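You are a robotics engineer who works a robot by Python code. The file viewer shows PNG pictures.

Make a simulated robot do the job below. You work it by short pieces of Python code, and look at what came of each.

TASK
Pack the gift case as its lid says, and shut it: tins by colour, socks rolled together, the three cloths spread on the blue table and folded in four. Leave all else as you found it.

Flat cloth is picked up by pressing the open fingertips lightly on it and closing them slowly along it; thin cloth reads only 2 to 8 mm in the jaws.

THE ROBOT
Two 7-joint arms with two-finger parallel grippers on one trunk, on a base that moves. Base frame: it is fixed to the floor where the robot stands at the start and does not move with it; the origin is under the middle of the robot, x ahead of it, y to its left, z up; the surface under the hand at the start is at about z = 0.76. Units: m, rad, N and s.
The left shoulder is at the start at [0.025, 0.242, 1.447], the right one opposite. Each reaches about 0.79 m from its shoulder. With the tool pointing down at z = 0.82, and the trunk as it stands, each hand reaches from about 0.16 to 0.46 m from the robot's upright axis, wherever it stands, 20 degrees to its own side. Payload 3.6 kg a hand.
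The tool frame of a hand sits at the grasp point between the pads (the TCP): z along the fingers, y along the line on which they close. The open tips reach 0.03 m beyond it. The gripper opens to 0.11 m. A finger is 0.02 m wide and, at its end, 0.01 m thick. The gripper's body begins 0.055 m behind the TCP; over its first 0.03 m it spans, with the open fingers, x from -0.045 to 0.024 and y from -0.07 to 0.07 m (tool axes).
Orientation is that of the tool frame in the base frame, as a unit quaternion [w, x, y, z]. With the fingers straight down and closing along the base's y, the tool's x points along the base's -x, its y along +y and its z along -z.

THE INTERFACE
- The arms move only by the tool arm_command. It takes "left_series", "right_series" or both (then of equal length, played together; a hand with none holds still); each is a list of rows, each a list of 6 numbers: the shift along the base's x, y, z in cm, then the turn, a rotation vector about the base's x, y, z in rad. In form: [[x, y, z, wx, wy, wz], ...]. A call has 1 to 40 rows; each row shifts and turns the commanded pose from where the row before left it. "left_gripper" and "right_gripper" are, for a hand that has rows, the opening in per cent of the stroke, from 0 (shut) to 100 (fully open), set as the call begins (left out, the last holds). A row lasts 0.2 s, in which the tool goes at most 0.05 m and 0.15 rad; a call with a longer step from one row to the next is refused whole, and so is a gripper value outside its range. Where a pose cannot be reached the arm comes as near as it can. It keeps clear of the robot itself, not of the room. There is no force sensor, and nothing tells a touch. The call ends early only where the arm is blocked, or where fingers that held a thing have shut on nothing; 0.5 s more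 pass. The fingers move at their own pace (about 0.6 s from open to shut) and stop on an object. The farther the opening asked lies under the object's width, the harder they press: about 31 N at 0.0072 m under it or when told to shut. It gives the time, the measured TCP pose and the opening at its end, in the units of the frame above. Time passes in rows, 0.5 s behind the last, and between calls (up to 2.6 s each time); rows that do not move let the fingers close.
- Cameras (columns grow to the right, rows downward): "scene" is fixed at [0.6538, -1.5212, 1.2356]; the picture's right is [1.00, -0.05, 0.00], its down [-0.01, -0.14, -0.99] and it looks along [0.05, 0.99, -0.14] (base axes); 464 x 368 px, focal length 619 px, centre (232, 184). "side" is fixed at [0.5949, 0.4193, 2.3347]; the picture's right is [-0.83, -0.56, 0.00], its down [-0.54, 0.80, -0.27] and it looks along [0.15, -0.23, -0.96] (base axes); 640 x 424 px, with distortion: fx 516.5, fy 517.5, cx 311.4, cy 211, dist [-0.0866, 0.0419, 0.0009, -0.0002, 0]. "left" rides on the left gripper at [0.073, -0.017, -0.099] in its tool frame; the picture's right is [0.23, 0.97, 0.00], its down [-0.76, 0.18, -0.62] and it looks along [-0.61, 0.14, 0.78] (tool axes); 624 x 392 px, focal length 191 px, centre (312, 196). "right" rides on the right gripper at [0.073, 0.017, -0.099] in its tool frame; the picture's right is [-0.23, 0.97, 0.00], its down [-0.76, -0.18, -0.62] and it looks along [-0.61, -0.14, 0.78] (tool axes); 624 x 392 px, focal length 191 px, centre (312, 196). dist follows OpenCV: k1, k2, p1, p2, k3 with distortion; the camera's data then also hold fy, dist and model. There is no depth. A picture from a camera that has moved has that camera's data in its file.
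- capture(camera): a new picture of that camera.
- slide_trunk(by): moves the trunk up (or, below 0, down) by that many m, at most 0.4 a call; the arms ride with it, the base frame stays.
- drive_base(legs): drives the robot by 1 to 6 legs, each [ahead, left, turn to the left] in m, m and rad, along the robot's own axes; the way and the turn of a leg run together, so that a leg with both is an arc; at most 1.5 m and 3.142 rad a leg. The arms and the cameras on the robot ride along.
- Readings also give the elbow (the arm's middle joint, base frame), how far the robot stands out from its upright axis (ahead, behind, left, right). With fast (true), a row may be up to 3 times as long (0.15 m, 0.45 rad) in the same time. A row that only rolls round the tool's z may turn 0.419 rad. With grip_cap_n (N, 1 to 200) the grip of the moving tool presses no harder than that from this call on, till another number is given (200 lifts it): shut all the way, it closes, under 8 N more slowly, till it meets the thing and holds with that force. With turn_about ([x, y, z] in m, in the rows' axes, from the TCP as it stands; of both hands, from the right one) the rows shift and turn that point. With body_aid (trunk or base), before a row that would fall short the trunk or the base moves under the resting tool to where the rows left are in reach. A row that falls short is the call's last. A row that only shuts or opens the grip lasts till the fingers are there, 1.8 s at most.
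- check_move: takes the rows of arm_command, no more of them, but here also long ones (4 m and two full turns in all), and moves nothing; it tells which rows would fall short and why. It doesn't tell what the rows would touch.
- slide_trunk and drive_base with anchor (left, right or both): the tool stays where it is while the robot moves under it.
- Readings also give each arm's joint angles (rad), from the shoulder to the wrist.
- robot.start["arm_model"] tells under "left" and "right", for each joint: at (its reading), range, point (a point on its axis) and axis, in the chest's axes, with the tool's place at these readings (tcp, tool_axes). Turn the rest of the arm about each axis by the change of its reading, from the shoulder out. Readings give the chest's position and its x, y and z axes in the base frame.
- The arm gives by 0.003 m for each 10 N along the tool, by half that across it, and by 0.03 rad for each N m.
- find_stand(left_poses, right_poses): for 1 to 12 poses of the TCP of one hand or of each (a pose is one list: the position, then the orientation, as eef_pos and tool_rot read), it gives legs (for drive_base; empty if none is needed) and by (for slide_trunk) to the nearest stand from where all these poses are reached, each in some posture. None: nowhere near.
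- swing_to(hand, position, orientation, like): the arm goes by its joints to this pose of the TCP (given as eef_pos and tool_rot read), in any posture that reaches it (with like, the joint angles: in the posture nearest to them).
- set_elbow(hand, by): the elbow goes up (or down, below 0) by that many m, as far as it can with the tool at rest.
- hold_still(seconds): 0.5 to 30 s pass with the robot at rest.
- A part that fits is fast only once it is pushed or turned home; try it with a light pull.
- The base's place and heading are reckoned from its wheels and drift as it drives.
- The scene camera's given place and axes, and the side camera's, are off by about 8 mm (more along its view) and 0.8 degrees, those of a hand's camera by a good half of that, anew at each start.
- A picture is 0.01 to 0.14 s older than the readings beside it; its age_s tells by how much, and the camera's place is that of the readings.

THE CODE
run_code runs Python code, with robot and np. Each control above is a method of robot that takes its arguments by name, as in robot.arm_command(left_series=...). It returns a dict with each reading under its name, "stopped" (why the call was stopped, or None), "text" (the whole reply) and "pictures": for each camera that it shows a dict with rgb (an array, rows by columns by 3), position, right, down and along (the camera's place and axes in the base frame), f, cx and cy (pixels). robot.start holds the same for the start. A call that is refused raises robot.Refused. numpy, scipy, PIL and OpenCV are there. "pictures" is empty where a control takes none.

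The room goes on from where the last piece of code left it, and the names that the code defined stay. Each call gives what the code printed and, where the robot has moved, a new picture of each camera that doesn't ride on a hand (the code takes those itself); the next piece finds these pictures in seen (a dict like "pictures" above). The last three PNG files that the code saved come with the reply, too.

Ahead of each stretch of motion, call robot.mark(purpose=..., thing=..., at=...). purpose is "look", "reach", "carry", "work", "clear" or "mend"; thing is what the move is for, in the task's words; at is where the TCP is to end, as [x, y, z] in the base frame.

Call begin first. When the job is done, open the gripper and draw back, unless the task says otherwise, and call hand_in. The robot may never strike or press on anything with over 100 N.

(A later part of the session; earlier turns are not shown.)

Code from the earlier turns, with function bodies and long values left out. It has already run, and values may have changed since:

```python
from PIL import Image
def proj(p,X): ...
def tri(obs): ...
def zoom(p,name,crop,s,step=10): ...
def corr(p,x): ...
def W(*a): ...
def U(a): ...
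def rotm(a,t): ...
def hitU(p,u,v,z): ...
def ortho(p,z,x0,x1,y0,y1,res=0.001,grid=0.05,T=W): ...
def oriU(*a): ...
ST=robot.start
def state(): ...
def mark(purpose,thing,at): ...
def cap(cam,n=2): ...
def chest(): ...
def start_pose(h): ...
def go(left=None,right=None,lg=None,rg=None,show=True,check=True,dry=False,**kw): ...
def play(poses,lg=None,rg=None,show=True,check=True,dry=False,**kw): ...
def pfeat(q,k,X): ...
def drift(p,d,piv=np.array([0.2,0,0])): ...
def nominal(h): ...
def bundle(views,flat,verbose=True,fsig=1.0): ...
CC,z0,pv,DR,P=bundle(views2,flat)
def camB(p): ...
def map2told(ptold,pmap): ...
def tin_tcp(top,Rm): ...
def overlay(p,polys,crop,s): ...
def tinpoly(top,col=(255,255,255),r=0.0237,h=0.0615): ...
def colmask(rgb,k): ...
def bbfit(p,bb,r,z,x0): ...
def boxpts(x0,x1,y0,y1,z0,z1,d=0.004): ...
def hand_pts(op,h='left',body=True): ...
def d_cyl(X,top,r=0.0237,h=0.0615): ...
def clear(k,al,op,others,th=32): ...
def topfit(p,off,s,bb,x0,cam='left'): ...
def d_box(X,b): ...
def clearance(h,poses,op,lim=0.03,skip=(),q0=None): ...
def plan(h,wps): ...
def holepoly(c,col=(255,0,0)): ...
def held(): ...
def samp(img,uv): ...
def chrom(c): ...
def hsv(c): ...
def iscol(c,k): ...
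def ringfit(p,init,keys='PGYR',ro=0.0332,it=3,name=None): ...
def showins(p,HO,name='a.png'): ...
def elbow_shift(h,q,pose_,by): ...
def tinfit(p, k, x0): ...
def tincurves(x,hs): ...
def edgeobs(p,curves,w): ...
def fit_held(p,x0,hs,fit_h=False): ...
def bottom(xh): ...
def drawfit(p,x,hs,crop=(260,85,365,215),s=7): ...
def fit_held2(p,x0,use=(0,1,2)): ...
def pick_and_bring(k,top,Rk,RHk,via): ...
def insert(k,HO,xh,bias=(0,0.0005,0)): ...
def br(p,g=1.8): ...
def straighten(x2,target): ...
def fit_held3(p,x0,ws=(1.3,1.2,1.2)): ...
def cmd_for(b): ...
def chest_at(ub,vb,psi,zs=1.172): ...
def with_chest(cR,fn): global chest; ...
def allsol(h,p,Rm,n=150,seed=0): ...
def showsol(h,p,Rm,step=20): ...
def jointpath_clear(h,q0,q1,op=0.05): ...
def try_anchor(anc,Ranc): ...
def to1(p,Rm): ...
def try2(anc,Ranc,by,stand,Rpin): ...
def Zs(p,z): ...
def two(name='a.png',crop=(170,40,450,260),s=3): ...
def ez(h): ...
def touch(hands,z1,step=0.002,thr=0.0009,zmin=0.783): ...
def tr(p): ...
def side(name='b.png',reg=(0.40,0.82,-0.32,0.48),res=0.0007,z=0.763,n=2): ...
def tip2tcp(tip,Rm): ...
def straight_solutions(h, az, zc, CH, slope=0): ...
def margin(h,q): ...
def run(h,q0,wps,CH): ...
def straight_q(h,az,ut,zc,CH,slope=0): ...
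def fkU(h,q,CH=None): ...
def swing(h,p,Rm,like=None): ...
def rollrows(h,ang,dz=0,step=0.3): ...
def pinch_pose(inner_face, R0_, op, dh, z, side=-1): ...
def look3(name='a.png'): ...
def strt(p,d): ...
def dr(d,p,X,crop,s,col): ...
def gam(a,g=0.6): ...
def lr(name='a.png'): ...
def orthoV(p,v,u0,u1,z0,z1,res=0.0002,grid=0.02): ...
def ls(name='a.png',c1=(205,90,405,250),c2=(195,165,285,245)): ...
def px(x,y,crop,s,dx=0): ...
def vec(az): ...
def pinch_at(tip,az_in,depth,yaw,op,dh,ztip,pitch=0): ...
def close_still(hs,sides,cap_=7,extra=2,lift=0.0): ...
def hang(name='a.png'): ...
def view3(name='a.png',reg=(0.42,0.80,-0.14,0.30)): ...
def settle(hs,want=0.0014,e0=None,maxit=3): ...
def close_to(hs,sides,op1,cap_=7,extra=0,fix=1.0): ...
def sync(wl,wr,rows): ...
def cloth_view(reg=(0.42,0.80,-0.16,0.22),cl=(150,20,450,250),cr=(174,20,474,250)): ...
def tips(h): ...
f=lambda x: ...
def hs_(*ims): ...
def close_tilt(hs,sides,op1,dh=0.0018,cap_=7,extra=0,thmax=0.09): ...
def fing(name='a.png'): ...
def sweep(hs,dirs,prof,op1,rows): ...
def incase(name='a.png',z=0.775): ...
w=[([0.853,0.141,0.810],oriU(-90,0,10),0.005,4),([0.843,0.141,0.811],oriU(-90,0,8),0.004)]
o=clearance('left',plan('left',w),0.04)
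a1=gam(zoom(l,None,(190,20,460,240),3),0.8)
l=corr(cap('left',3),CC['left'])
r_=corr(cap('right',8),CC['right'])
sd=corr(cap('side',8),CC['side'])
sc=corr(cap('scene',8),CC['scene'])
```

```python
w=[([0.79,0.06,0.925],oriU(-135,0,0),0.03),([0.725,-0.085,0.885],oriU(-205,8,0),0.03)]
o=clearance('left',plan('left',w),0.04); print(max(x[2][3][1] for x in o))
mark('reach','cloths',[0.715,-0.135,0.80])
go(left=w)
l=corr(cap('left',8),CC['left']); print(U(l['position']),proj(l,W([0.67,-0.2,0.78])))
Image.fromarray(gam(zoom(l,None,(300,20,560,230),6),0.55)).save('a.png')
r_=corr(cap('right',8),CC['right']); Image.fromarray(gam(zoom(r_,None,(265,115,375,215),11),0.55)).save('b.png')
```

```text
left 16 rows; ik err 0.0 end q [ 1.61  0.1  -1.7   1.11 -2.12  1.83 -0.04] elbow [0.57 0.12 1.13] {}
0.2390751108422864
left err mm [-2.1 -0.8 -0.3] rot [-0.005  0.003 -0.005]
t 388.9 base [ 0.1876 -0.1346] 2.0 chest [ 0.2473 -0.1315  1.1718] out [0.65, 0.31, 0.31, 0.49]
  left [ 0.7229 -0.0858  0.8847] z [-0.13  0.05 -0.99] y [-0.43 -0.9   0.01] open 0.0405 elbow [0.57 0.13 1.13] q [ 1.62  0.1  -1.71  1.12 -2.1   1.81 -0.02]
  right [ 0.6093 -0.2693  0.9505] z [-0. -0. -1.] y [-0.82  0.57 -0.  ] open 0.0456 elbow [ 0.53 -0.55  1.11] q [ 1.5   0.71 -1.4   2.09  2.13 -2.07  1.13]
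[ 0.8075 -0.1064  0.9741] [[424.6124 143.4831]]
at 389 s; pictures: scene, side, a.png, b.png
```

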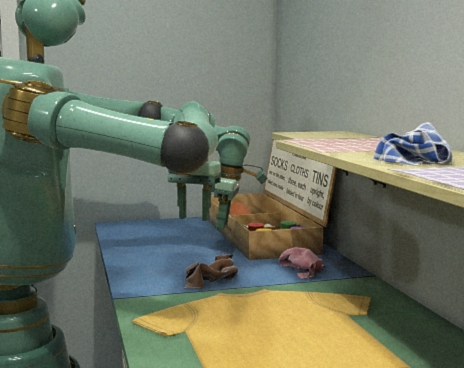

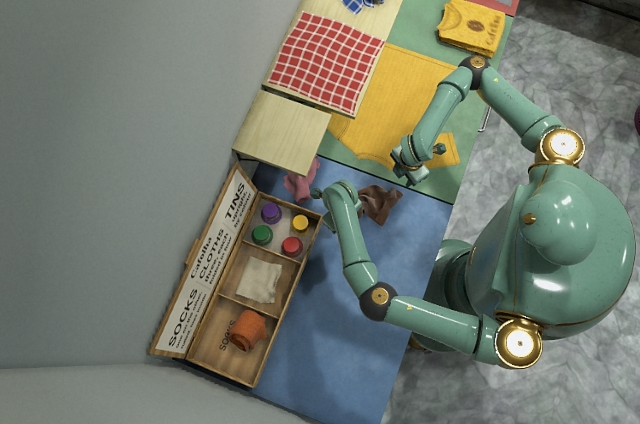

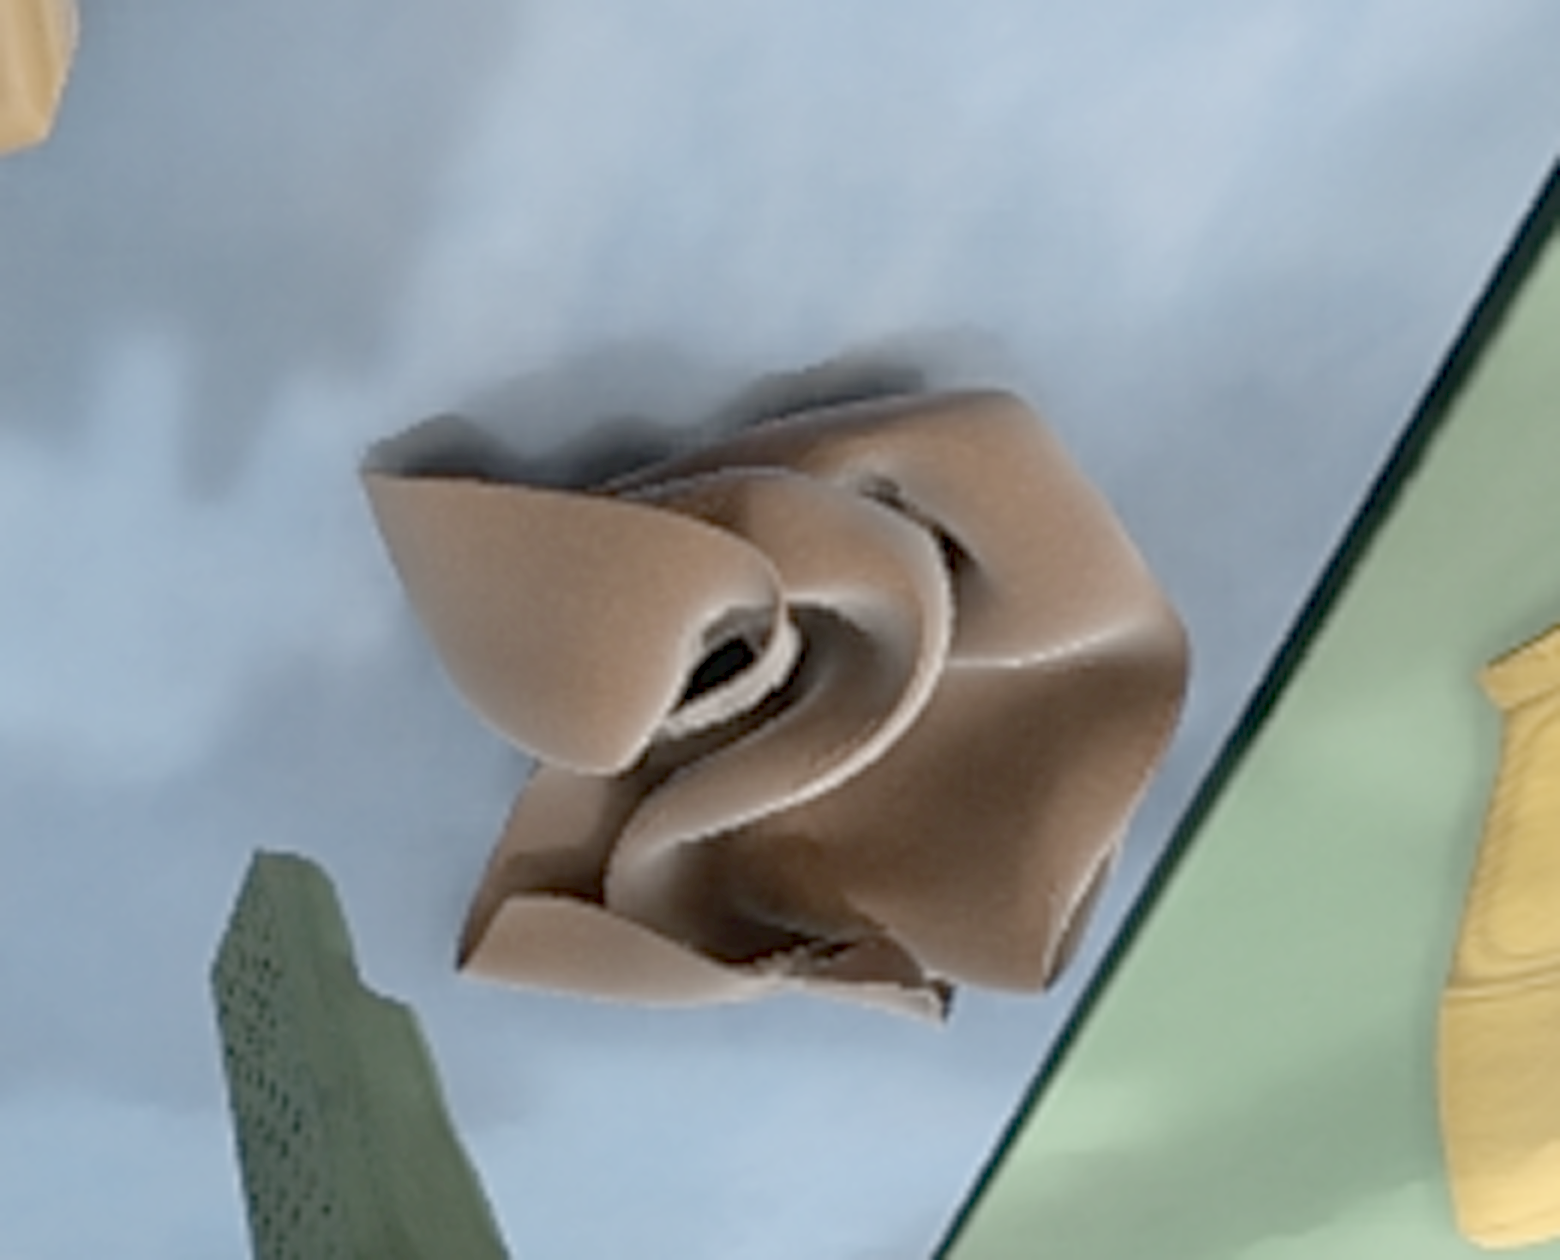

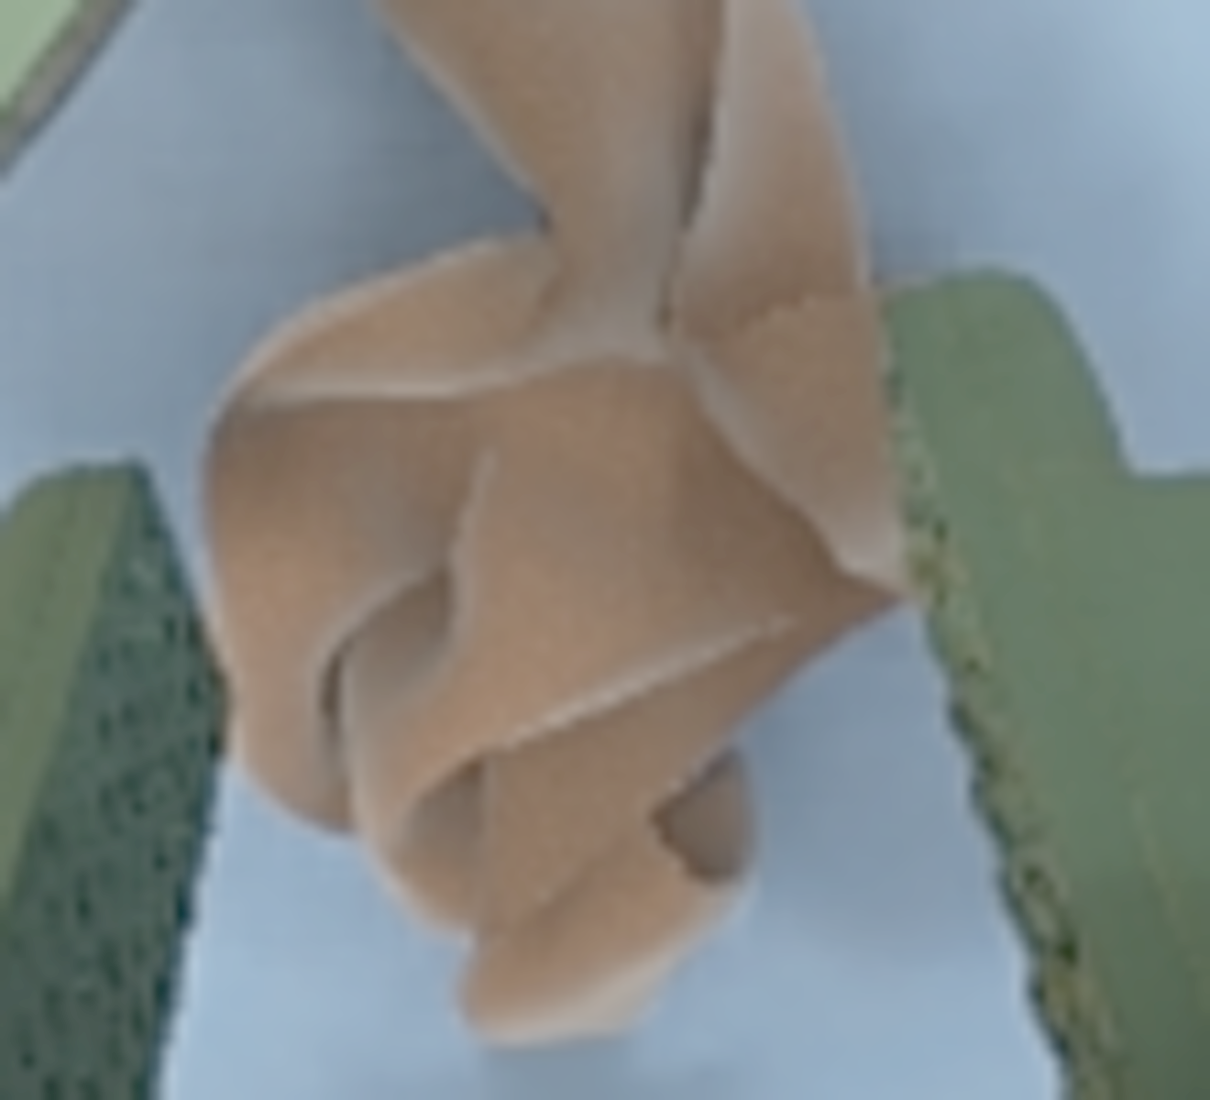

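```python
sd=corr(cap('side',6),CC['side'])
Lp=lambda x,y:(l,*px(x,y,(300,20),6)); Rp=lambda x,y:(r_,*px(x,y,(265,115),11)); Sp=lambda x,y:(sc,*px(x,y,(178,245),16))
for nm,o in (('P2',[Lp(945,1020),Rp(680,345)]),('P2s',[Lp(945,1020),Sp(325,265)]),('P2rs',[Rp(680,345),Sp(325,265)]),('fold',[Lp(510,900),Rp(835,570)]),('ridge',[Lp(1047,990),Rp(600,352)]),('ridge s',[Lp(1047,990),Sp(380,300)]),('P1',[Lp(362,472),Sp(872,160)])):
    X,e=tri(o); print(nm,U(X).round(4),e)
print('P1 on table',hitU(*Lp(362,472),0.763))
for a in((600,905),(700,945),(780,975),(860,990)): print(a,[hitU(*Lp(*a),z).round(3) for z in(0.80,0.81)])
for a in((430,478),(520,482),(600,495),(700,520),(400,560),(450,670),(520,745),(600,772)): print(a,[hitU(*Lp(*a),z).round(3) for z in(0.77,0.785,0.80)])
Image.fromarray(gam(ortho(l,0.805,0.57,0.77,-0.28,-0.10,res=0.00022,grid=0.02),0.6)).save('a.png')
```

```text
P2 [ 0.6236 -0.2319  0.8128] [0.0004, 0.0004]
P2s [ 0.6189 -0.234   0.8099] [0.0007, 0.0007]
P2rs [ 0.6218 -0.231   0.8099] [0.0028, 0.0028]
fold [ 0.6404 -0.1672  0.7721] [0.009, 0.009]
ridge [ 0.6311 -0.2419  0.817 ] [0.0024, 0.0024]
ridge s [ 0.6234 -0.2506  0.8091] [0.0005, 0.0005]
P1 [ 0.7338 -0.1293  0.7882] [0.0026, 0.0026]
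P1 on table [ 0.7267 -0.1333  0.763 ]
(600, 905) [array([ 0.653, -0.17 ,  0.8  ]), array([ 0.662, -0.166,  0.81 ])]
(700, 945) [array([ 0.639, -0.19 ,  0.8  ]), array([ 0.649, -0.185,  0.81 ])]
(780, 975) [array([ 0.628, -0.206,  0.8  ]), array([ 0.638, -0.2  ,  0.81 ])]
(860, 990) [array([ 0.621, -0.223,  0.8  ]), array([ 0.632, -0.216,  0.81 ])]
(430, 478) [array([ 0.726, -0.143,  0.77 ]), array([ 0.732, -0.141,  0.785]), array([ 0.738, -0.138,  0.8  ])]
(520, 482) [array([ 0.722, -0.158,  0.77 ]), array([ 0.729, -0.154,  0.785]), array([ 0.735, -0.15 ,  0.8  ])]
(600, 495) [array([ 0.718, -0.171,  0.77 ]), array([ 0.724, -0.166,  0.785]), array([ 0.731, -0.162,  0.8  ])]
(700, 520) [array([ 0.71 , -0.188,  0.77 ]), array([ 0.717, -0.182,  0.785]), array([ 0.724, -0.176,  0.8  ])]
(400, 560) [array([ 0.713, -0.138,  0.77 ]), array([ 0.72 , -0.136,  0.785]), array([ 0.727, -0.134,  0.8  ])]
(450, 670) [array([ 0.69 , -0.147,  0.77 ]), array([ 0.699, -0.144,  0.785]), array([ 0.708, -0.141,  0.8  ])]
(520, 745) [array([ 0.672, -0.161,  0.77 ]), array([ 0.682, -0.157,  0.785]), array([ 0.692, -0.153,  0.8  ])]
(600, 772) [array([ 0.662, -0.177,  0.77 ]), array([ 0.673, -0.172,  0.785]), array([ 0.683, -0.166,  0.8  ])]
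at 389 s; pictures: a.png
```

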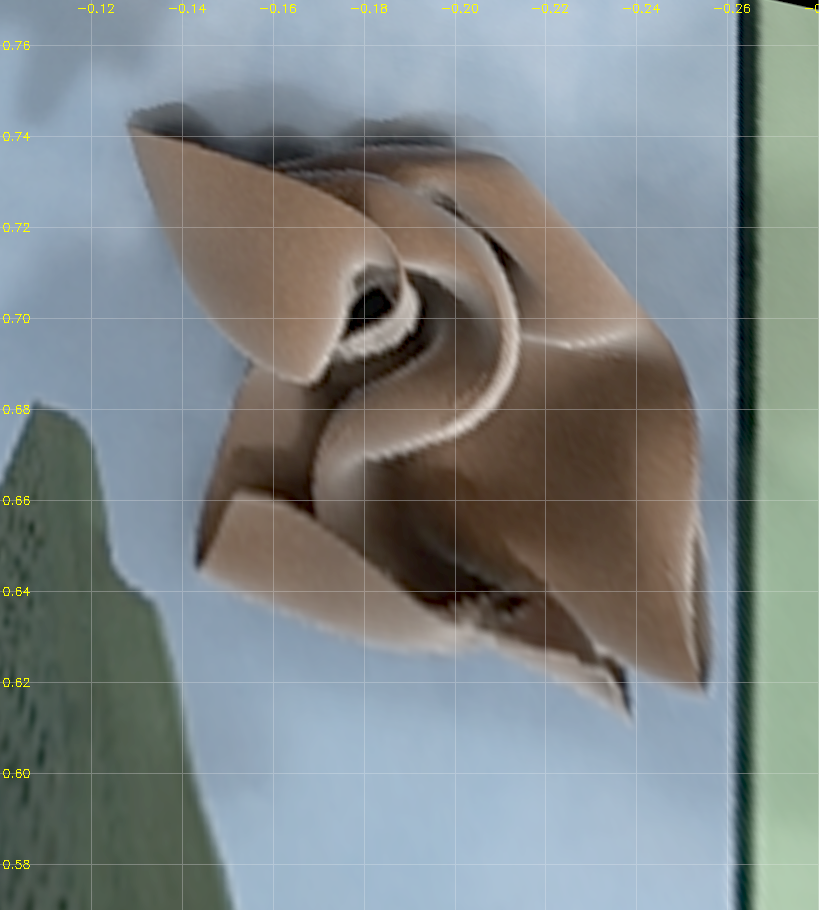

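```python
pP,RP,sP=pinch_at([0.730,-0.1325],236,0.029,-214,0.040,0.0018,0.7615); print(pP,sP)
w=[(pP+[0,0,0.055],RP,0.02),(pP+[0,0,0.009],RP,0.008)]
o=clearance('left',plan('left',w),0.04)
go(left=w,lg=0.04,show=False)
l=corr(cap('left',2),CC['left']); a1=gam(zoom(l,None,(240,90,410,230),5),0.6)
go(left=[(pP+[0,0,0.001],RP,0.004)]); print(ez('left'))
l=corr(cap('left',2),CC['left']); hs_(a1,gam(zoom(l,None,(240,90,410,230),5),0.6)).save('a.png')
```

```text
[ 0.7255 -0.1391  0.7908] 1
left 10 rows; ik err 0.0001 end q [ 1.43 -0.03 -1.7   0.95 -2.17  1.53 -0.06] elbow [0.55 0.08 1.07] {('table', 'hand'): (0.01, 9), ('caseF', 'hand'): (0.021, 9), ('caseR', 'hand'): (0.021, 9)}
left err mm [-2.6 -1.   1.2] rot [-0.007  0.    -0.002]
t 391.9 base [ 0.1876 -0.1346] 2.0 chest [ 0.2469 -0.1316  1.1719] out [0.63, 0.31, 0.3, 0.49]
  left [ 0.7229 -0.1401  0.793 ] z [-0.02 -0.04 -1.  ] y [-0.56 -0.83  0.04] open 0.0405 elbow [0.55 0.08 1.07] q [ 1.42 -0.03 -1.71  0.95 -2.17  1.51 -0.05]
  right [ 0.6089 -0.2695  0.9506] z [-0. -0. -1.] y [-0.82  0.57 -0.  ] open 0.0456 elbow [ 0.53 -0.55  1.11] q [ 1.5   0.71 -1.4   2.09  2.13 -2.07  1.13]
0.0012102864523524381
at 392 s; pictures: scene, side, a.png
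```

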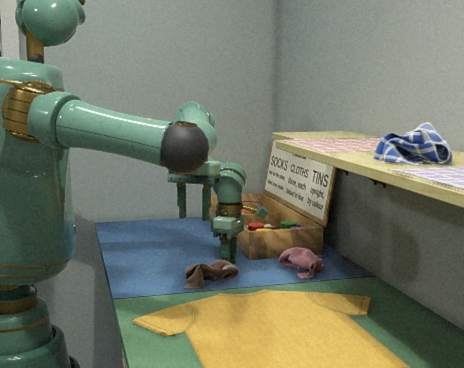

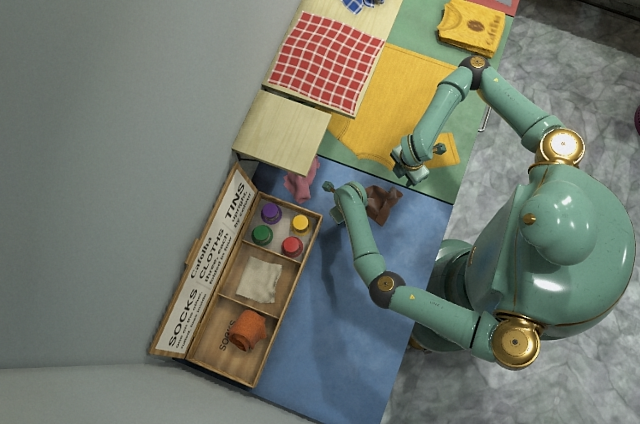

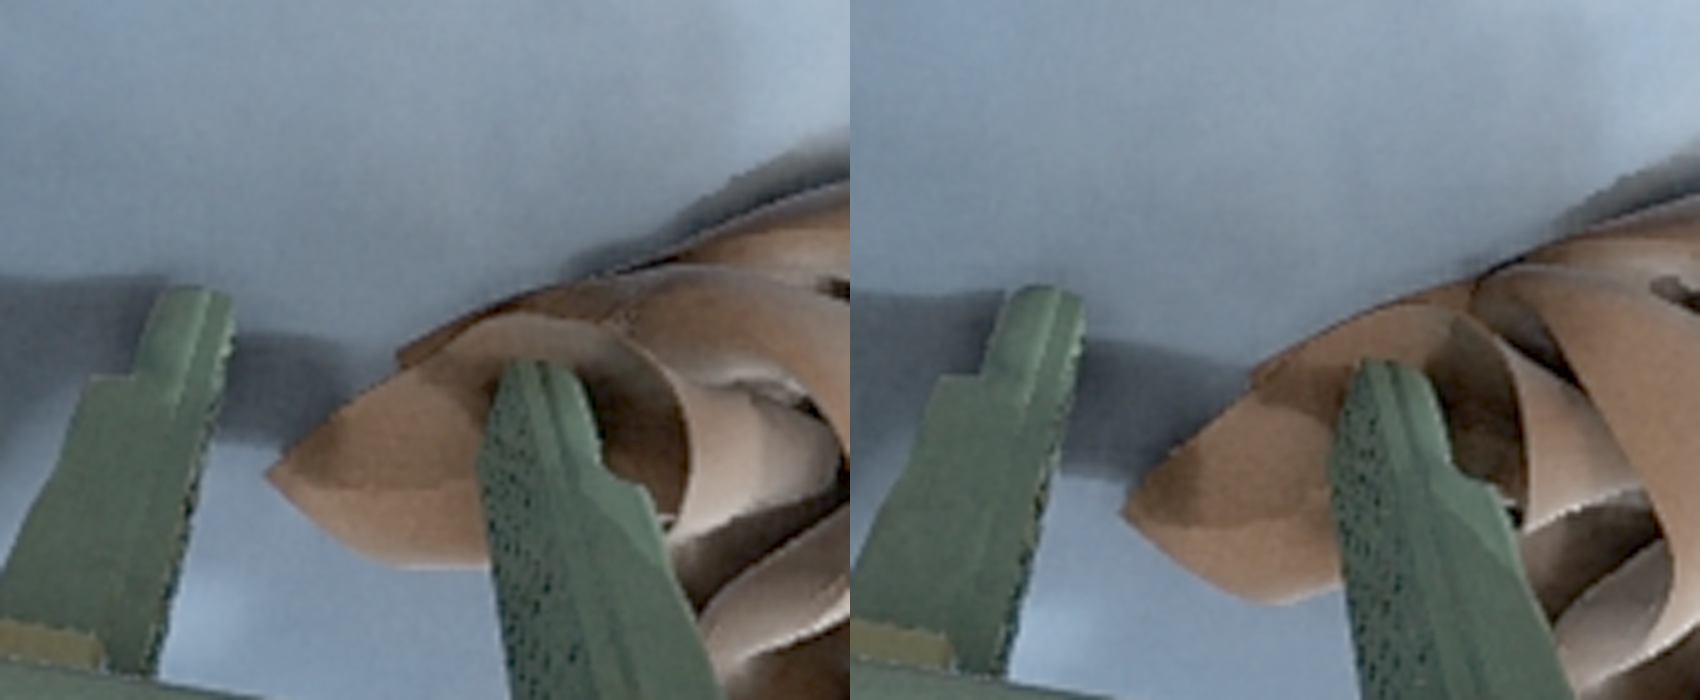

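```python
p0,R0_=start_pose('left'); I=p0+R0_@np.array([0,0.02,0.03])
R1=oriU(-214,0,0)@rotm([1,0,0],sP*0.07); p1=I-R1@np.array([0,0.02,0.03])+[0,0,0.0]
print((p1+R1@np.array([0,-0.02,0.03]))[2]-I[2])
mark('work','cloths',I+[0,0,0.03])
go(left=[(p1,R1,0.004)],show=False); print(ez('left'))
def close_fix(hs,sides,op1=0.0,cap_=7):
    op0={h:ST[h+'_opening'] for h in hs}; n=int(np.ceil((max(op0.values())-op1)/0.00264)); P={}
    for h in hs:
        p,Rm=start_pose(h); s=sides[h]; I=p+Rm@np.array([0,s*op0[h]/2,0.03])
        P[h]=[(I-Rm@np.array([0,s*max(op0[h]-0.00264*i,op1,0.003)/2,0.03]),Rm) for i in range(1,n+1)]
    return play(P,op1 if 'left' in hs else None,op1 if 'right' in hs else None,check=False,grip_cap_n=cap_)
close_fix(['left'],{'left':sP})
l=corr(cap('left',2),CC['left']); Image.fromarray(gam(zoom(l,None,(240,90,410,230),5),0.6)).save('a.png')
```

```text
0.0027977138935013635
0.0015746130456509855
left err mm [-1.5 -0.5  1.8] rot [-0.006 -0.003 -0.   ]
t 396.0 base [ 0.1876 -0.1346] 2.0 chest [ 0.2473 -0.1313  1.1709] out [0.61, 0.31, 0.3, 0.49]
  left [ 0.7119 -0.1576  0.7943] z [ 0.04  0.05 -1.  ] y [-0.56 -0.83 -0.07] open 0.0018 elbow [0.55 0.06 1.07] q [ 1.43 -0.09 -1.75  0.99 -2.27  1.56  0.06]
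  right [ 0.609  -0.2693  0.9506] z [-0. -0. -1.] y [-0.82  0.57 -0.  ] open 0.0456 elbow [ 0.53 -0.55  1.12] q [ 1.5   0.71 -1.4   2.1   2.13 -2.07  1.13]
at 396 s; pictures: scene, side, a.png
```

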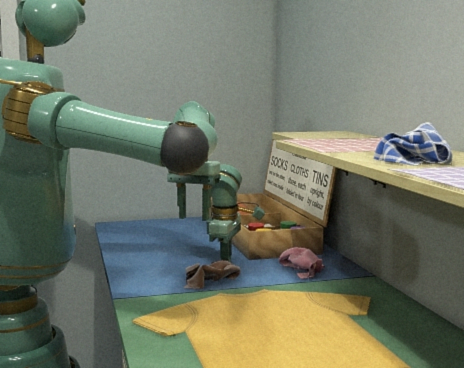

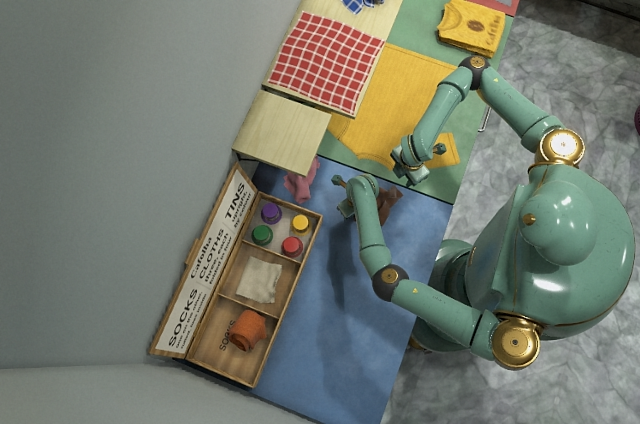

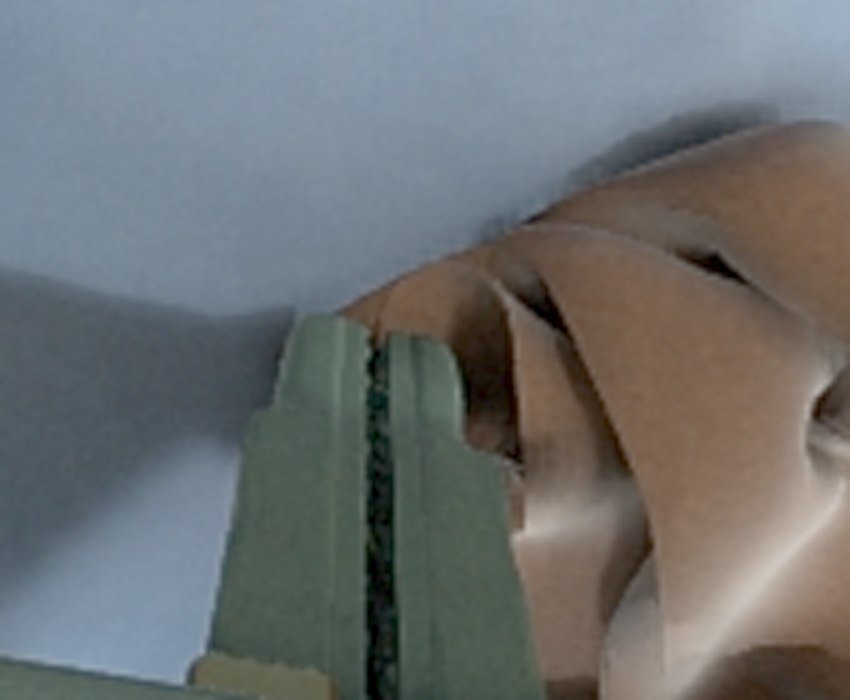

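```python
p0,R0_=start_pose('left')
w=[(p0+[0,0.003,0.03],None,0.01),([0.70,-0.10,0.95],oriU(-220,0,0),0.025),([0.69,0.02,1.10],oriU(-225,0,0),0.025),([0.70,0.13,1.17],oriU(-230,0,0),0.018)]
o=clearance('left',plan('left',w),0.01); print('elbow v max',max(x[2][3][1] for x in o))
mark('carry','cloths',w[-1][0])
go(left=w,lg=0,grip_cap_n=10)
def hang2():
    l=corr(cap('left',3),CC['left']); r_=corr(cap('right',3),CC['right']); sc=corr(cap('scene',3),CC['scene']); sd=corr(cap('side',3),CC['side'])
    hs_(gam(zoom(l,None,(230,20,400,230),4),0.6),gam(zoom(sc,None,(150,90,250,258),5),0.7)).save('a.png'); return l,r_,sc,sd
l,r_,sc,sd=hang2()
```

```text
left 24 rows; ik err 0.0001 end q [ 2.27  0.7  -1.77  1.48 -1.95  2.2  -0.91] elbow [0.47 0.3  1.29] {('table', 'hand'): (0.012, 0)}
elbow v max 0.2989131129907455
left err mm [-1.8 -0.4 -0.3] rot [-0.004  0.     0.004]
t 401.4 base [ 0.1876 -0.1346] 2.0 chest [ 0.2475 -0.1317  1.172 ] out [0.6, 0.31, 0.49, 0.49]
  left [0.6982 0.1296 1.1697] z [-0. -0. -1.] y [-0.76 -0.65  0.  ] open 0.0018 elbow [0.47 0.3  1.29] q [ 2.27  0.71 -1.77  1.5  -1.95  2.19 -0.9 ]
  right [ 0.6093 -0.2695  0.9503] z [-0. -0. -1.] y [-0.82  0.57  0.  ] open 0.0456 elbow [ 0.53 -0.55  1.12] q [ 1.5   0.71 -1.4   2.09  2.13 -2.07  1.13]
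at 405 s; pictures: scene, side, a.png
```

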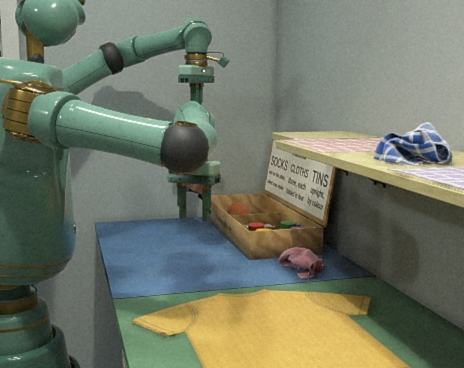

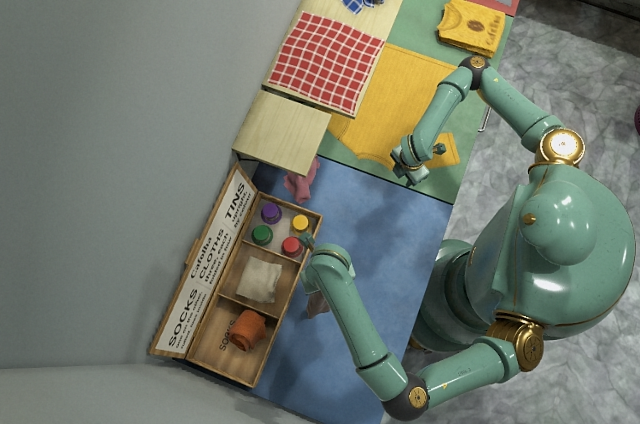

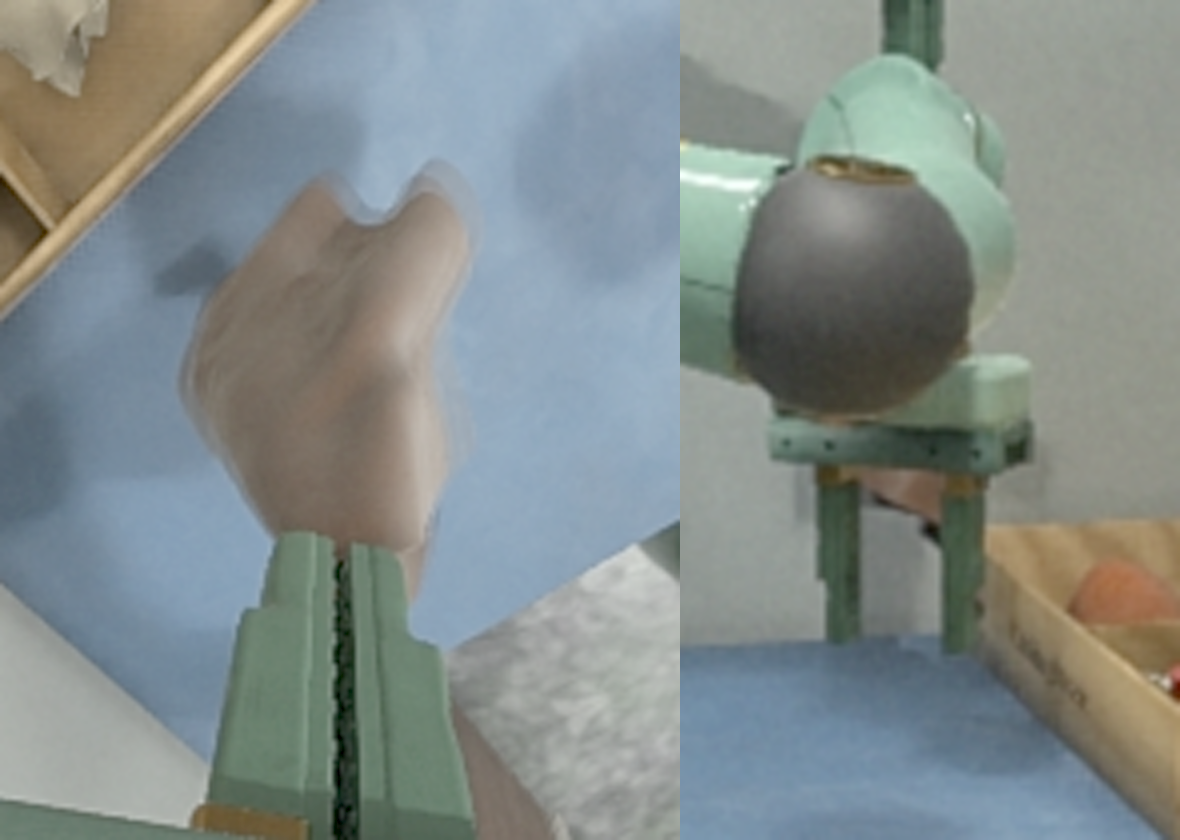

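```python
w=[([0.615,-0.11,0.95],oriU(70,50,0),0.025)]
o=clearance('right',plan('right',w),0.045)
mark('reach','cloths',[0.66,0.06,0.92])
go(right=w)
def hang3():
    l=corr(cap('left',3),CC['left']); r_=corr(cap('right',3),CC['right']); sc=corr(cap('scene',3),CC['scene']); sd=corr(cap('side',3),CC['side'])
    hs_(gam(zoom(l,None,(240,20,400,250),4),0.6),gam(zoom(r_,None,(230,60,390,244),5),0.6),gam(zoom(sc,None,(160,90,240,243),6),0.7)).save('a.png'); return l,r_,sc,sd
l,r_,sc,sd=hang3(); Image.fromarray(gam(ortho(sd,0.93,0.58,0.80,0.02,0.26,res=0.0003,grid=0.02),0.6)).save('b.png')
```

```text
right 7 rows; ik err 0.0 end q [ 0.91  0.55 -1.01  2.18  1.26 -1.3   0.49] elbow [ 0.48 -0.51  0.97] {}
right err mm [-0.5  1.7  0.8] rot [-0.006  0.001 -0.004]
t 406.8 base [ 0.1876 -0.1346] 2.0 chest [ 0.2474 -0.1316  1.1713] out [0.6, 0.31, 0.5, 0.46]
  left [0.6978 0.1299 1.1702] z [-0. -0. -1.] y [-0.77 -0.64  0.  ] open 0.0018 elbow [0.47 0.3  1.29] q [ 2.27  0.71 -1.77  1.5  -1.95  2.19 -0.91]
  right [ 0.6145 -0.1083  0.9508] z [ 0.26  0.71 -0.65] y [-0.94  0.35 -0.  ] open 0.0456 elbow [ 0.49 -0.51  0.98] q [ 0.93  0.55 -1.03  2.18  1.25 -1.3   0.52]
at 407 s; pictures: scene, side, a.png, b.png
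```

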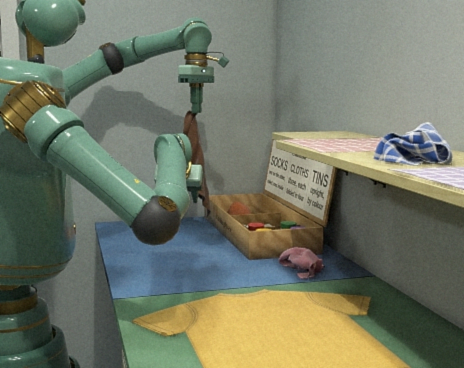

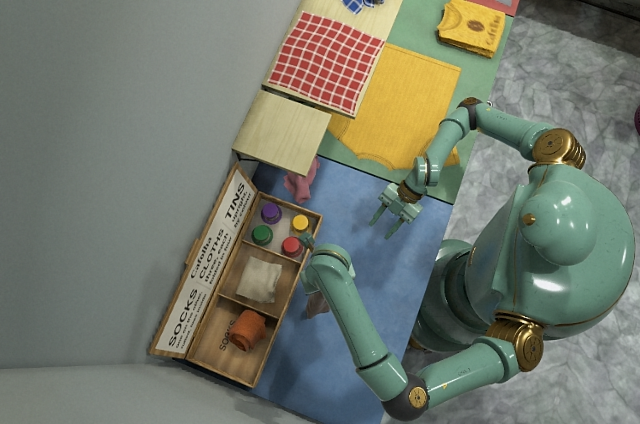

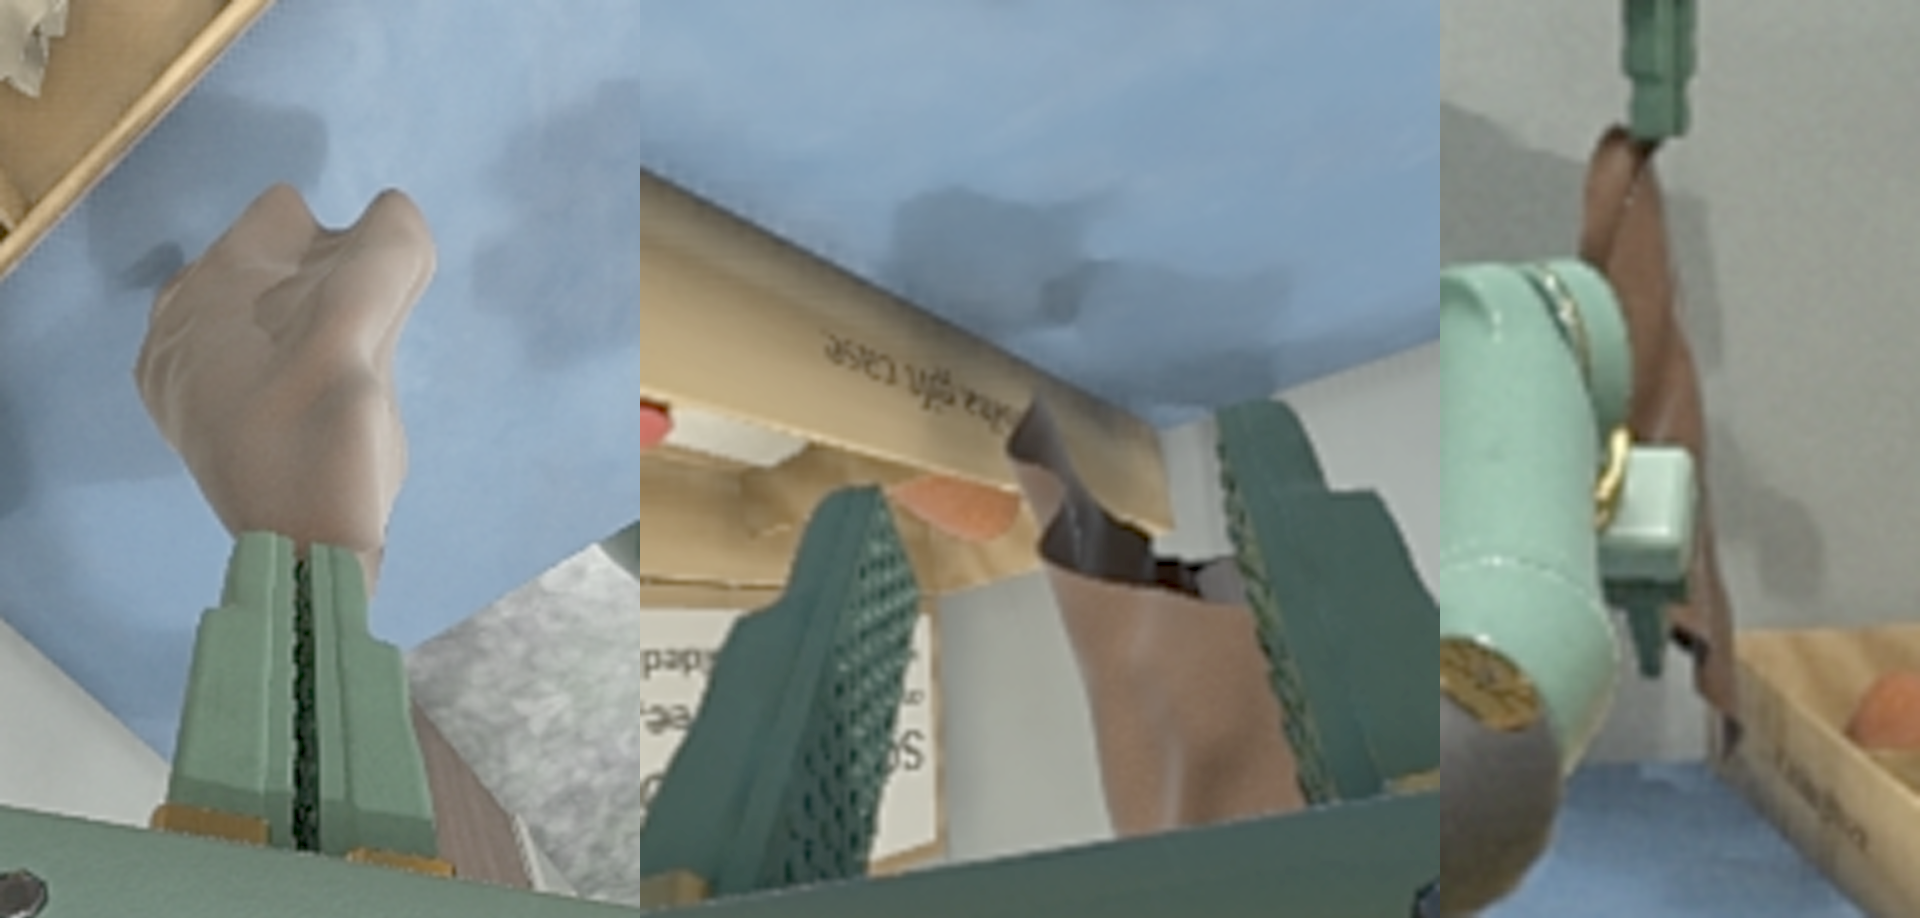

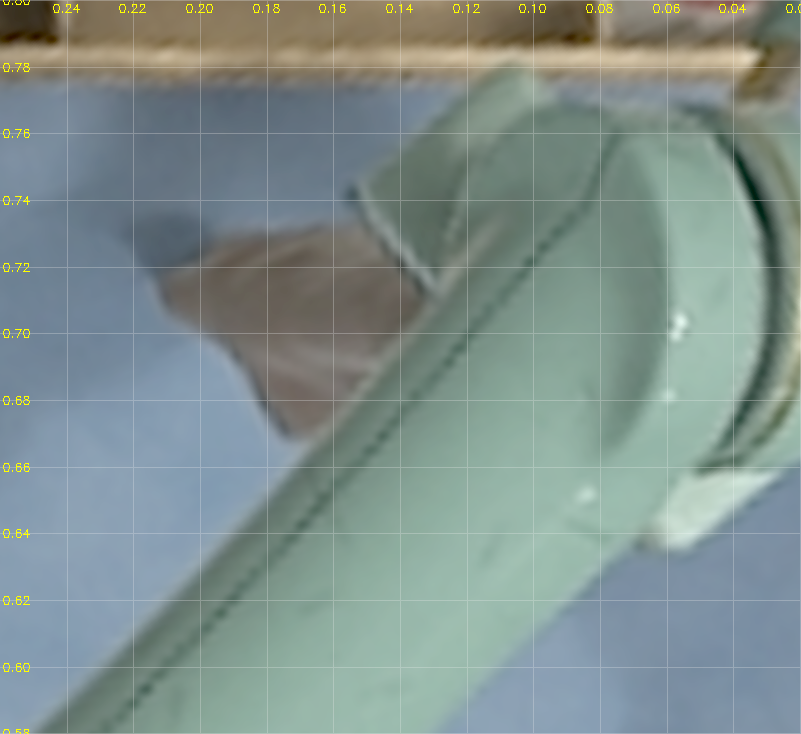

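```python
mark('work','cloths',[0.69,0.11,1.18])
go(left=[([0.69,0.11,1.18],oriU(-145,0,0),0.01)])
l,r_,sc,sd=hang3(); Image.fromarray(gam(ortho(sd,0.93,0.58,0.80,0.0,0.24,res=0.0003,grid=0.02),0.6)).save('b.png')
```

```text
left err mm [-2.4  0.5  0.1] rot [-0.006 -0.001 -0.002]
t 410.2 base [ 0.1876 -0.1346] 2.0 chest [ 0.2473 -0.1316  1.1712] out [0.58, 0.31, 0.48, 0.46]
  left [0.6876 0.1105 1.1801] z [ 0.   -0.01 -1.  ] y [ 0.57 -0.82  0.01] open 0.0018 elbow [0.48 0.3  1.28] q [ 2.2   0.7  -1.6   1.53 -2.08  2.33  0.58]
  right [ 0.6146 -0.1087  0.9504] z [ 0.27  0.71 -0.65] y [-0.94  0.35 -0.  ] open 0.0456 elbow [ 0.49 -0.51  0.98] q [ 0.93  0.55 -1.03  2.18  1.25 -1.3   0.52]
at 411 s; pictures: scene, side, a.png, b.png
```

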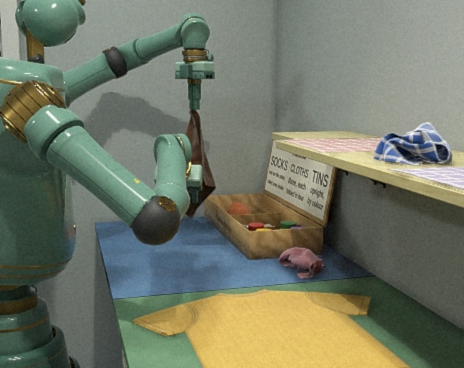

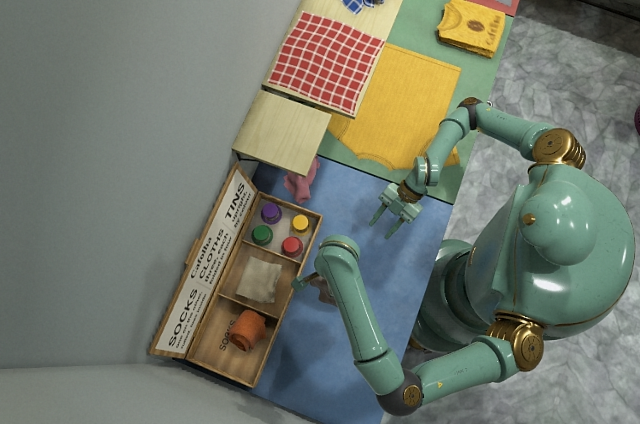

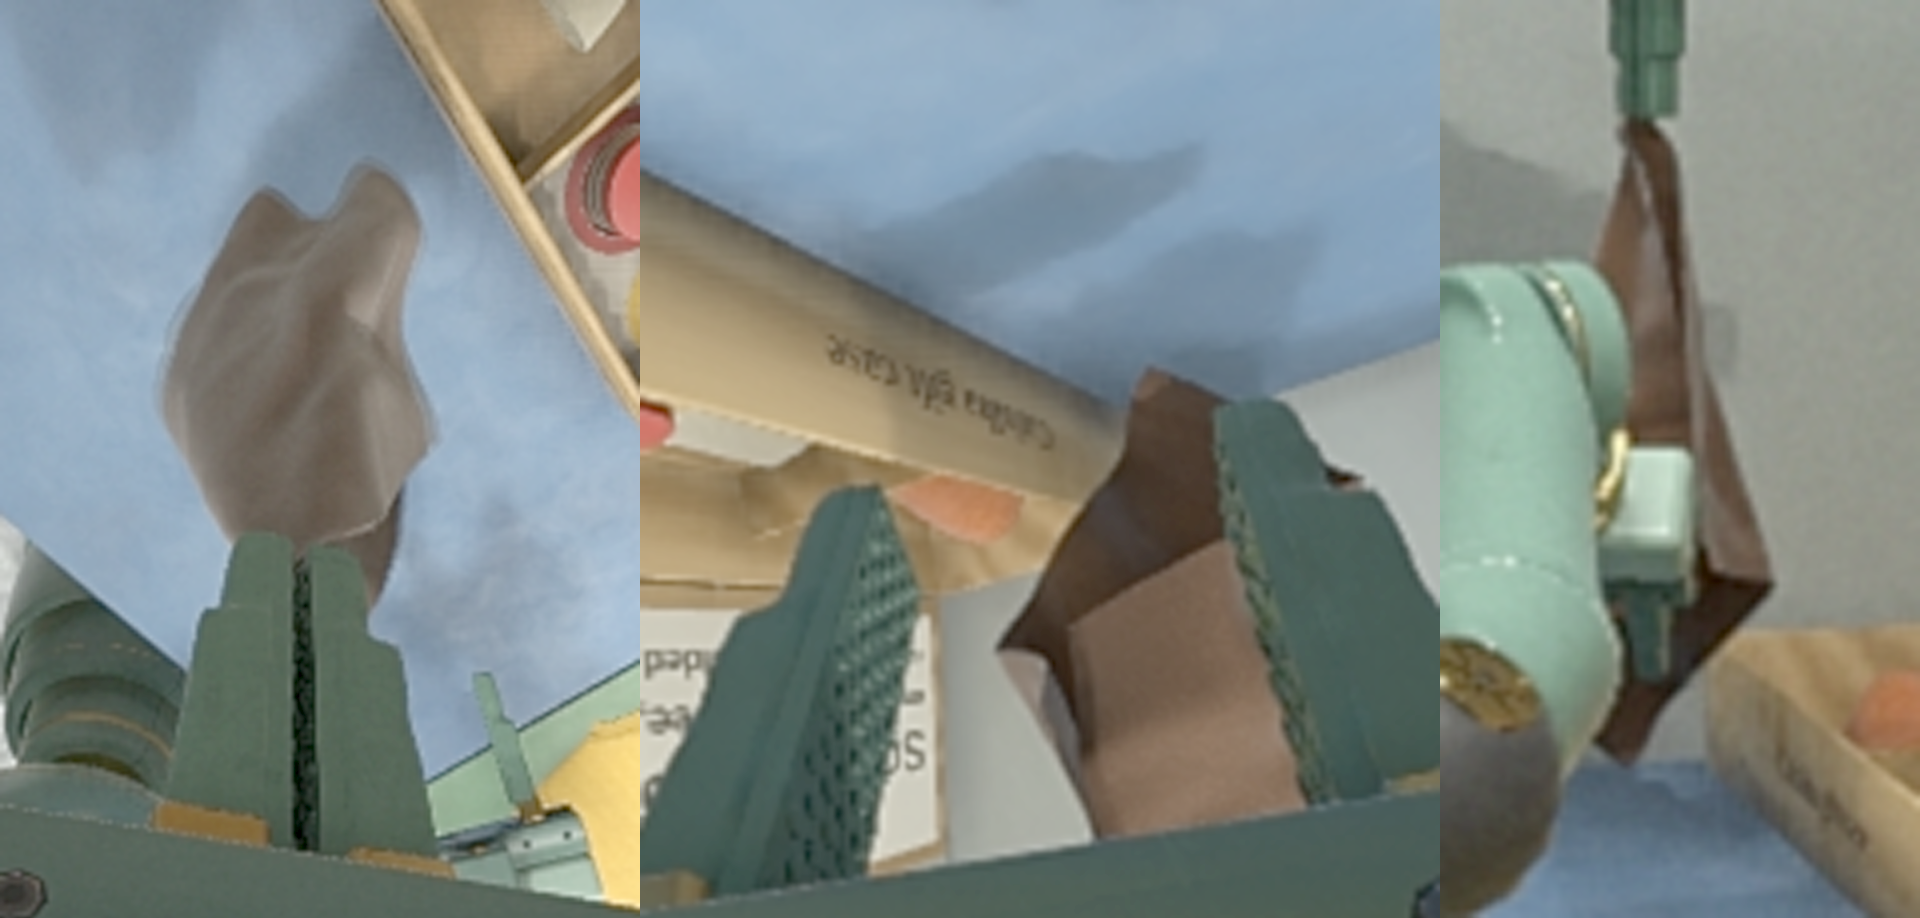

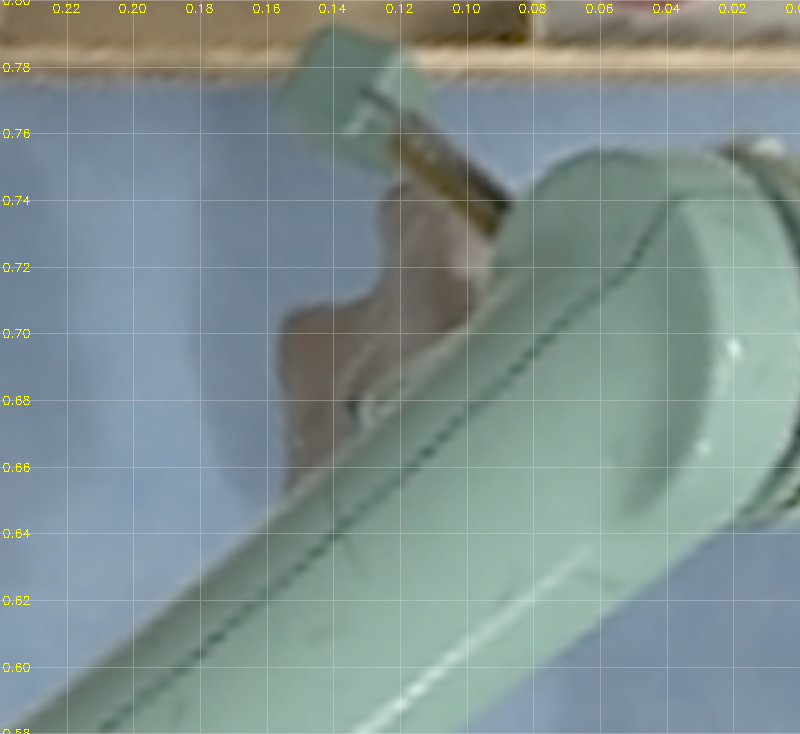

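```python
l=corr(cap('left',4),CC['left']); r_=corr(cap('right',4),CC['right']); sc=corr(cap('scene',6),CC['scene'])
hs_(gam(zoom(r_,None,(285,125,385,230),9),0.55),gam(zoom(sc,None,(180,140,230,219),12),0.6)).save('a.png')
Image.fromarray(gam(zoom(l,None,(270,50,370,200),7),0.55)).save('b.png')
print(U(l['position']),U(r_['position']),U(sc['position']))
```

```text
[0.7373 0.166  1.2809] [ 0.56   -0.215   0.9626] [ 0.3196 -1.6242  1.2326]
at 411 s; pictures: a.png, b.png
```

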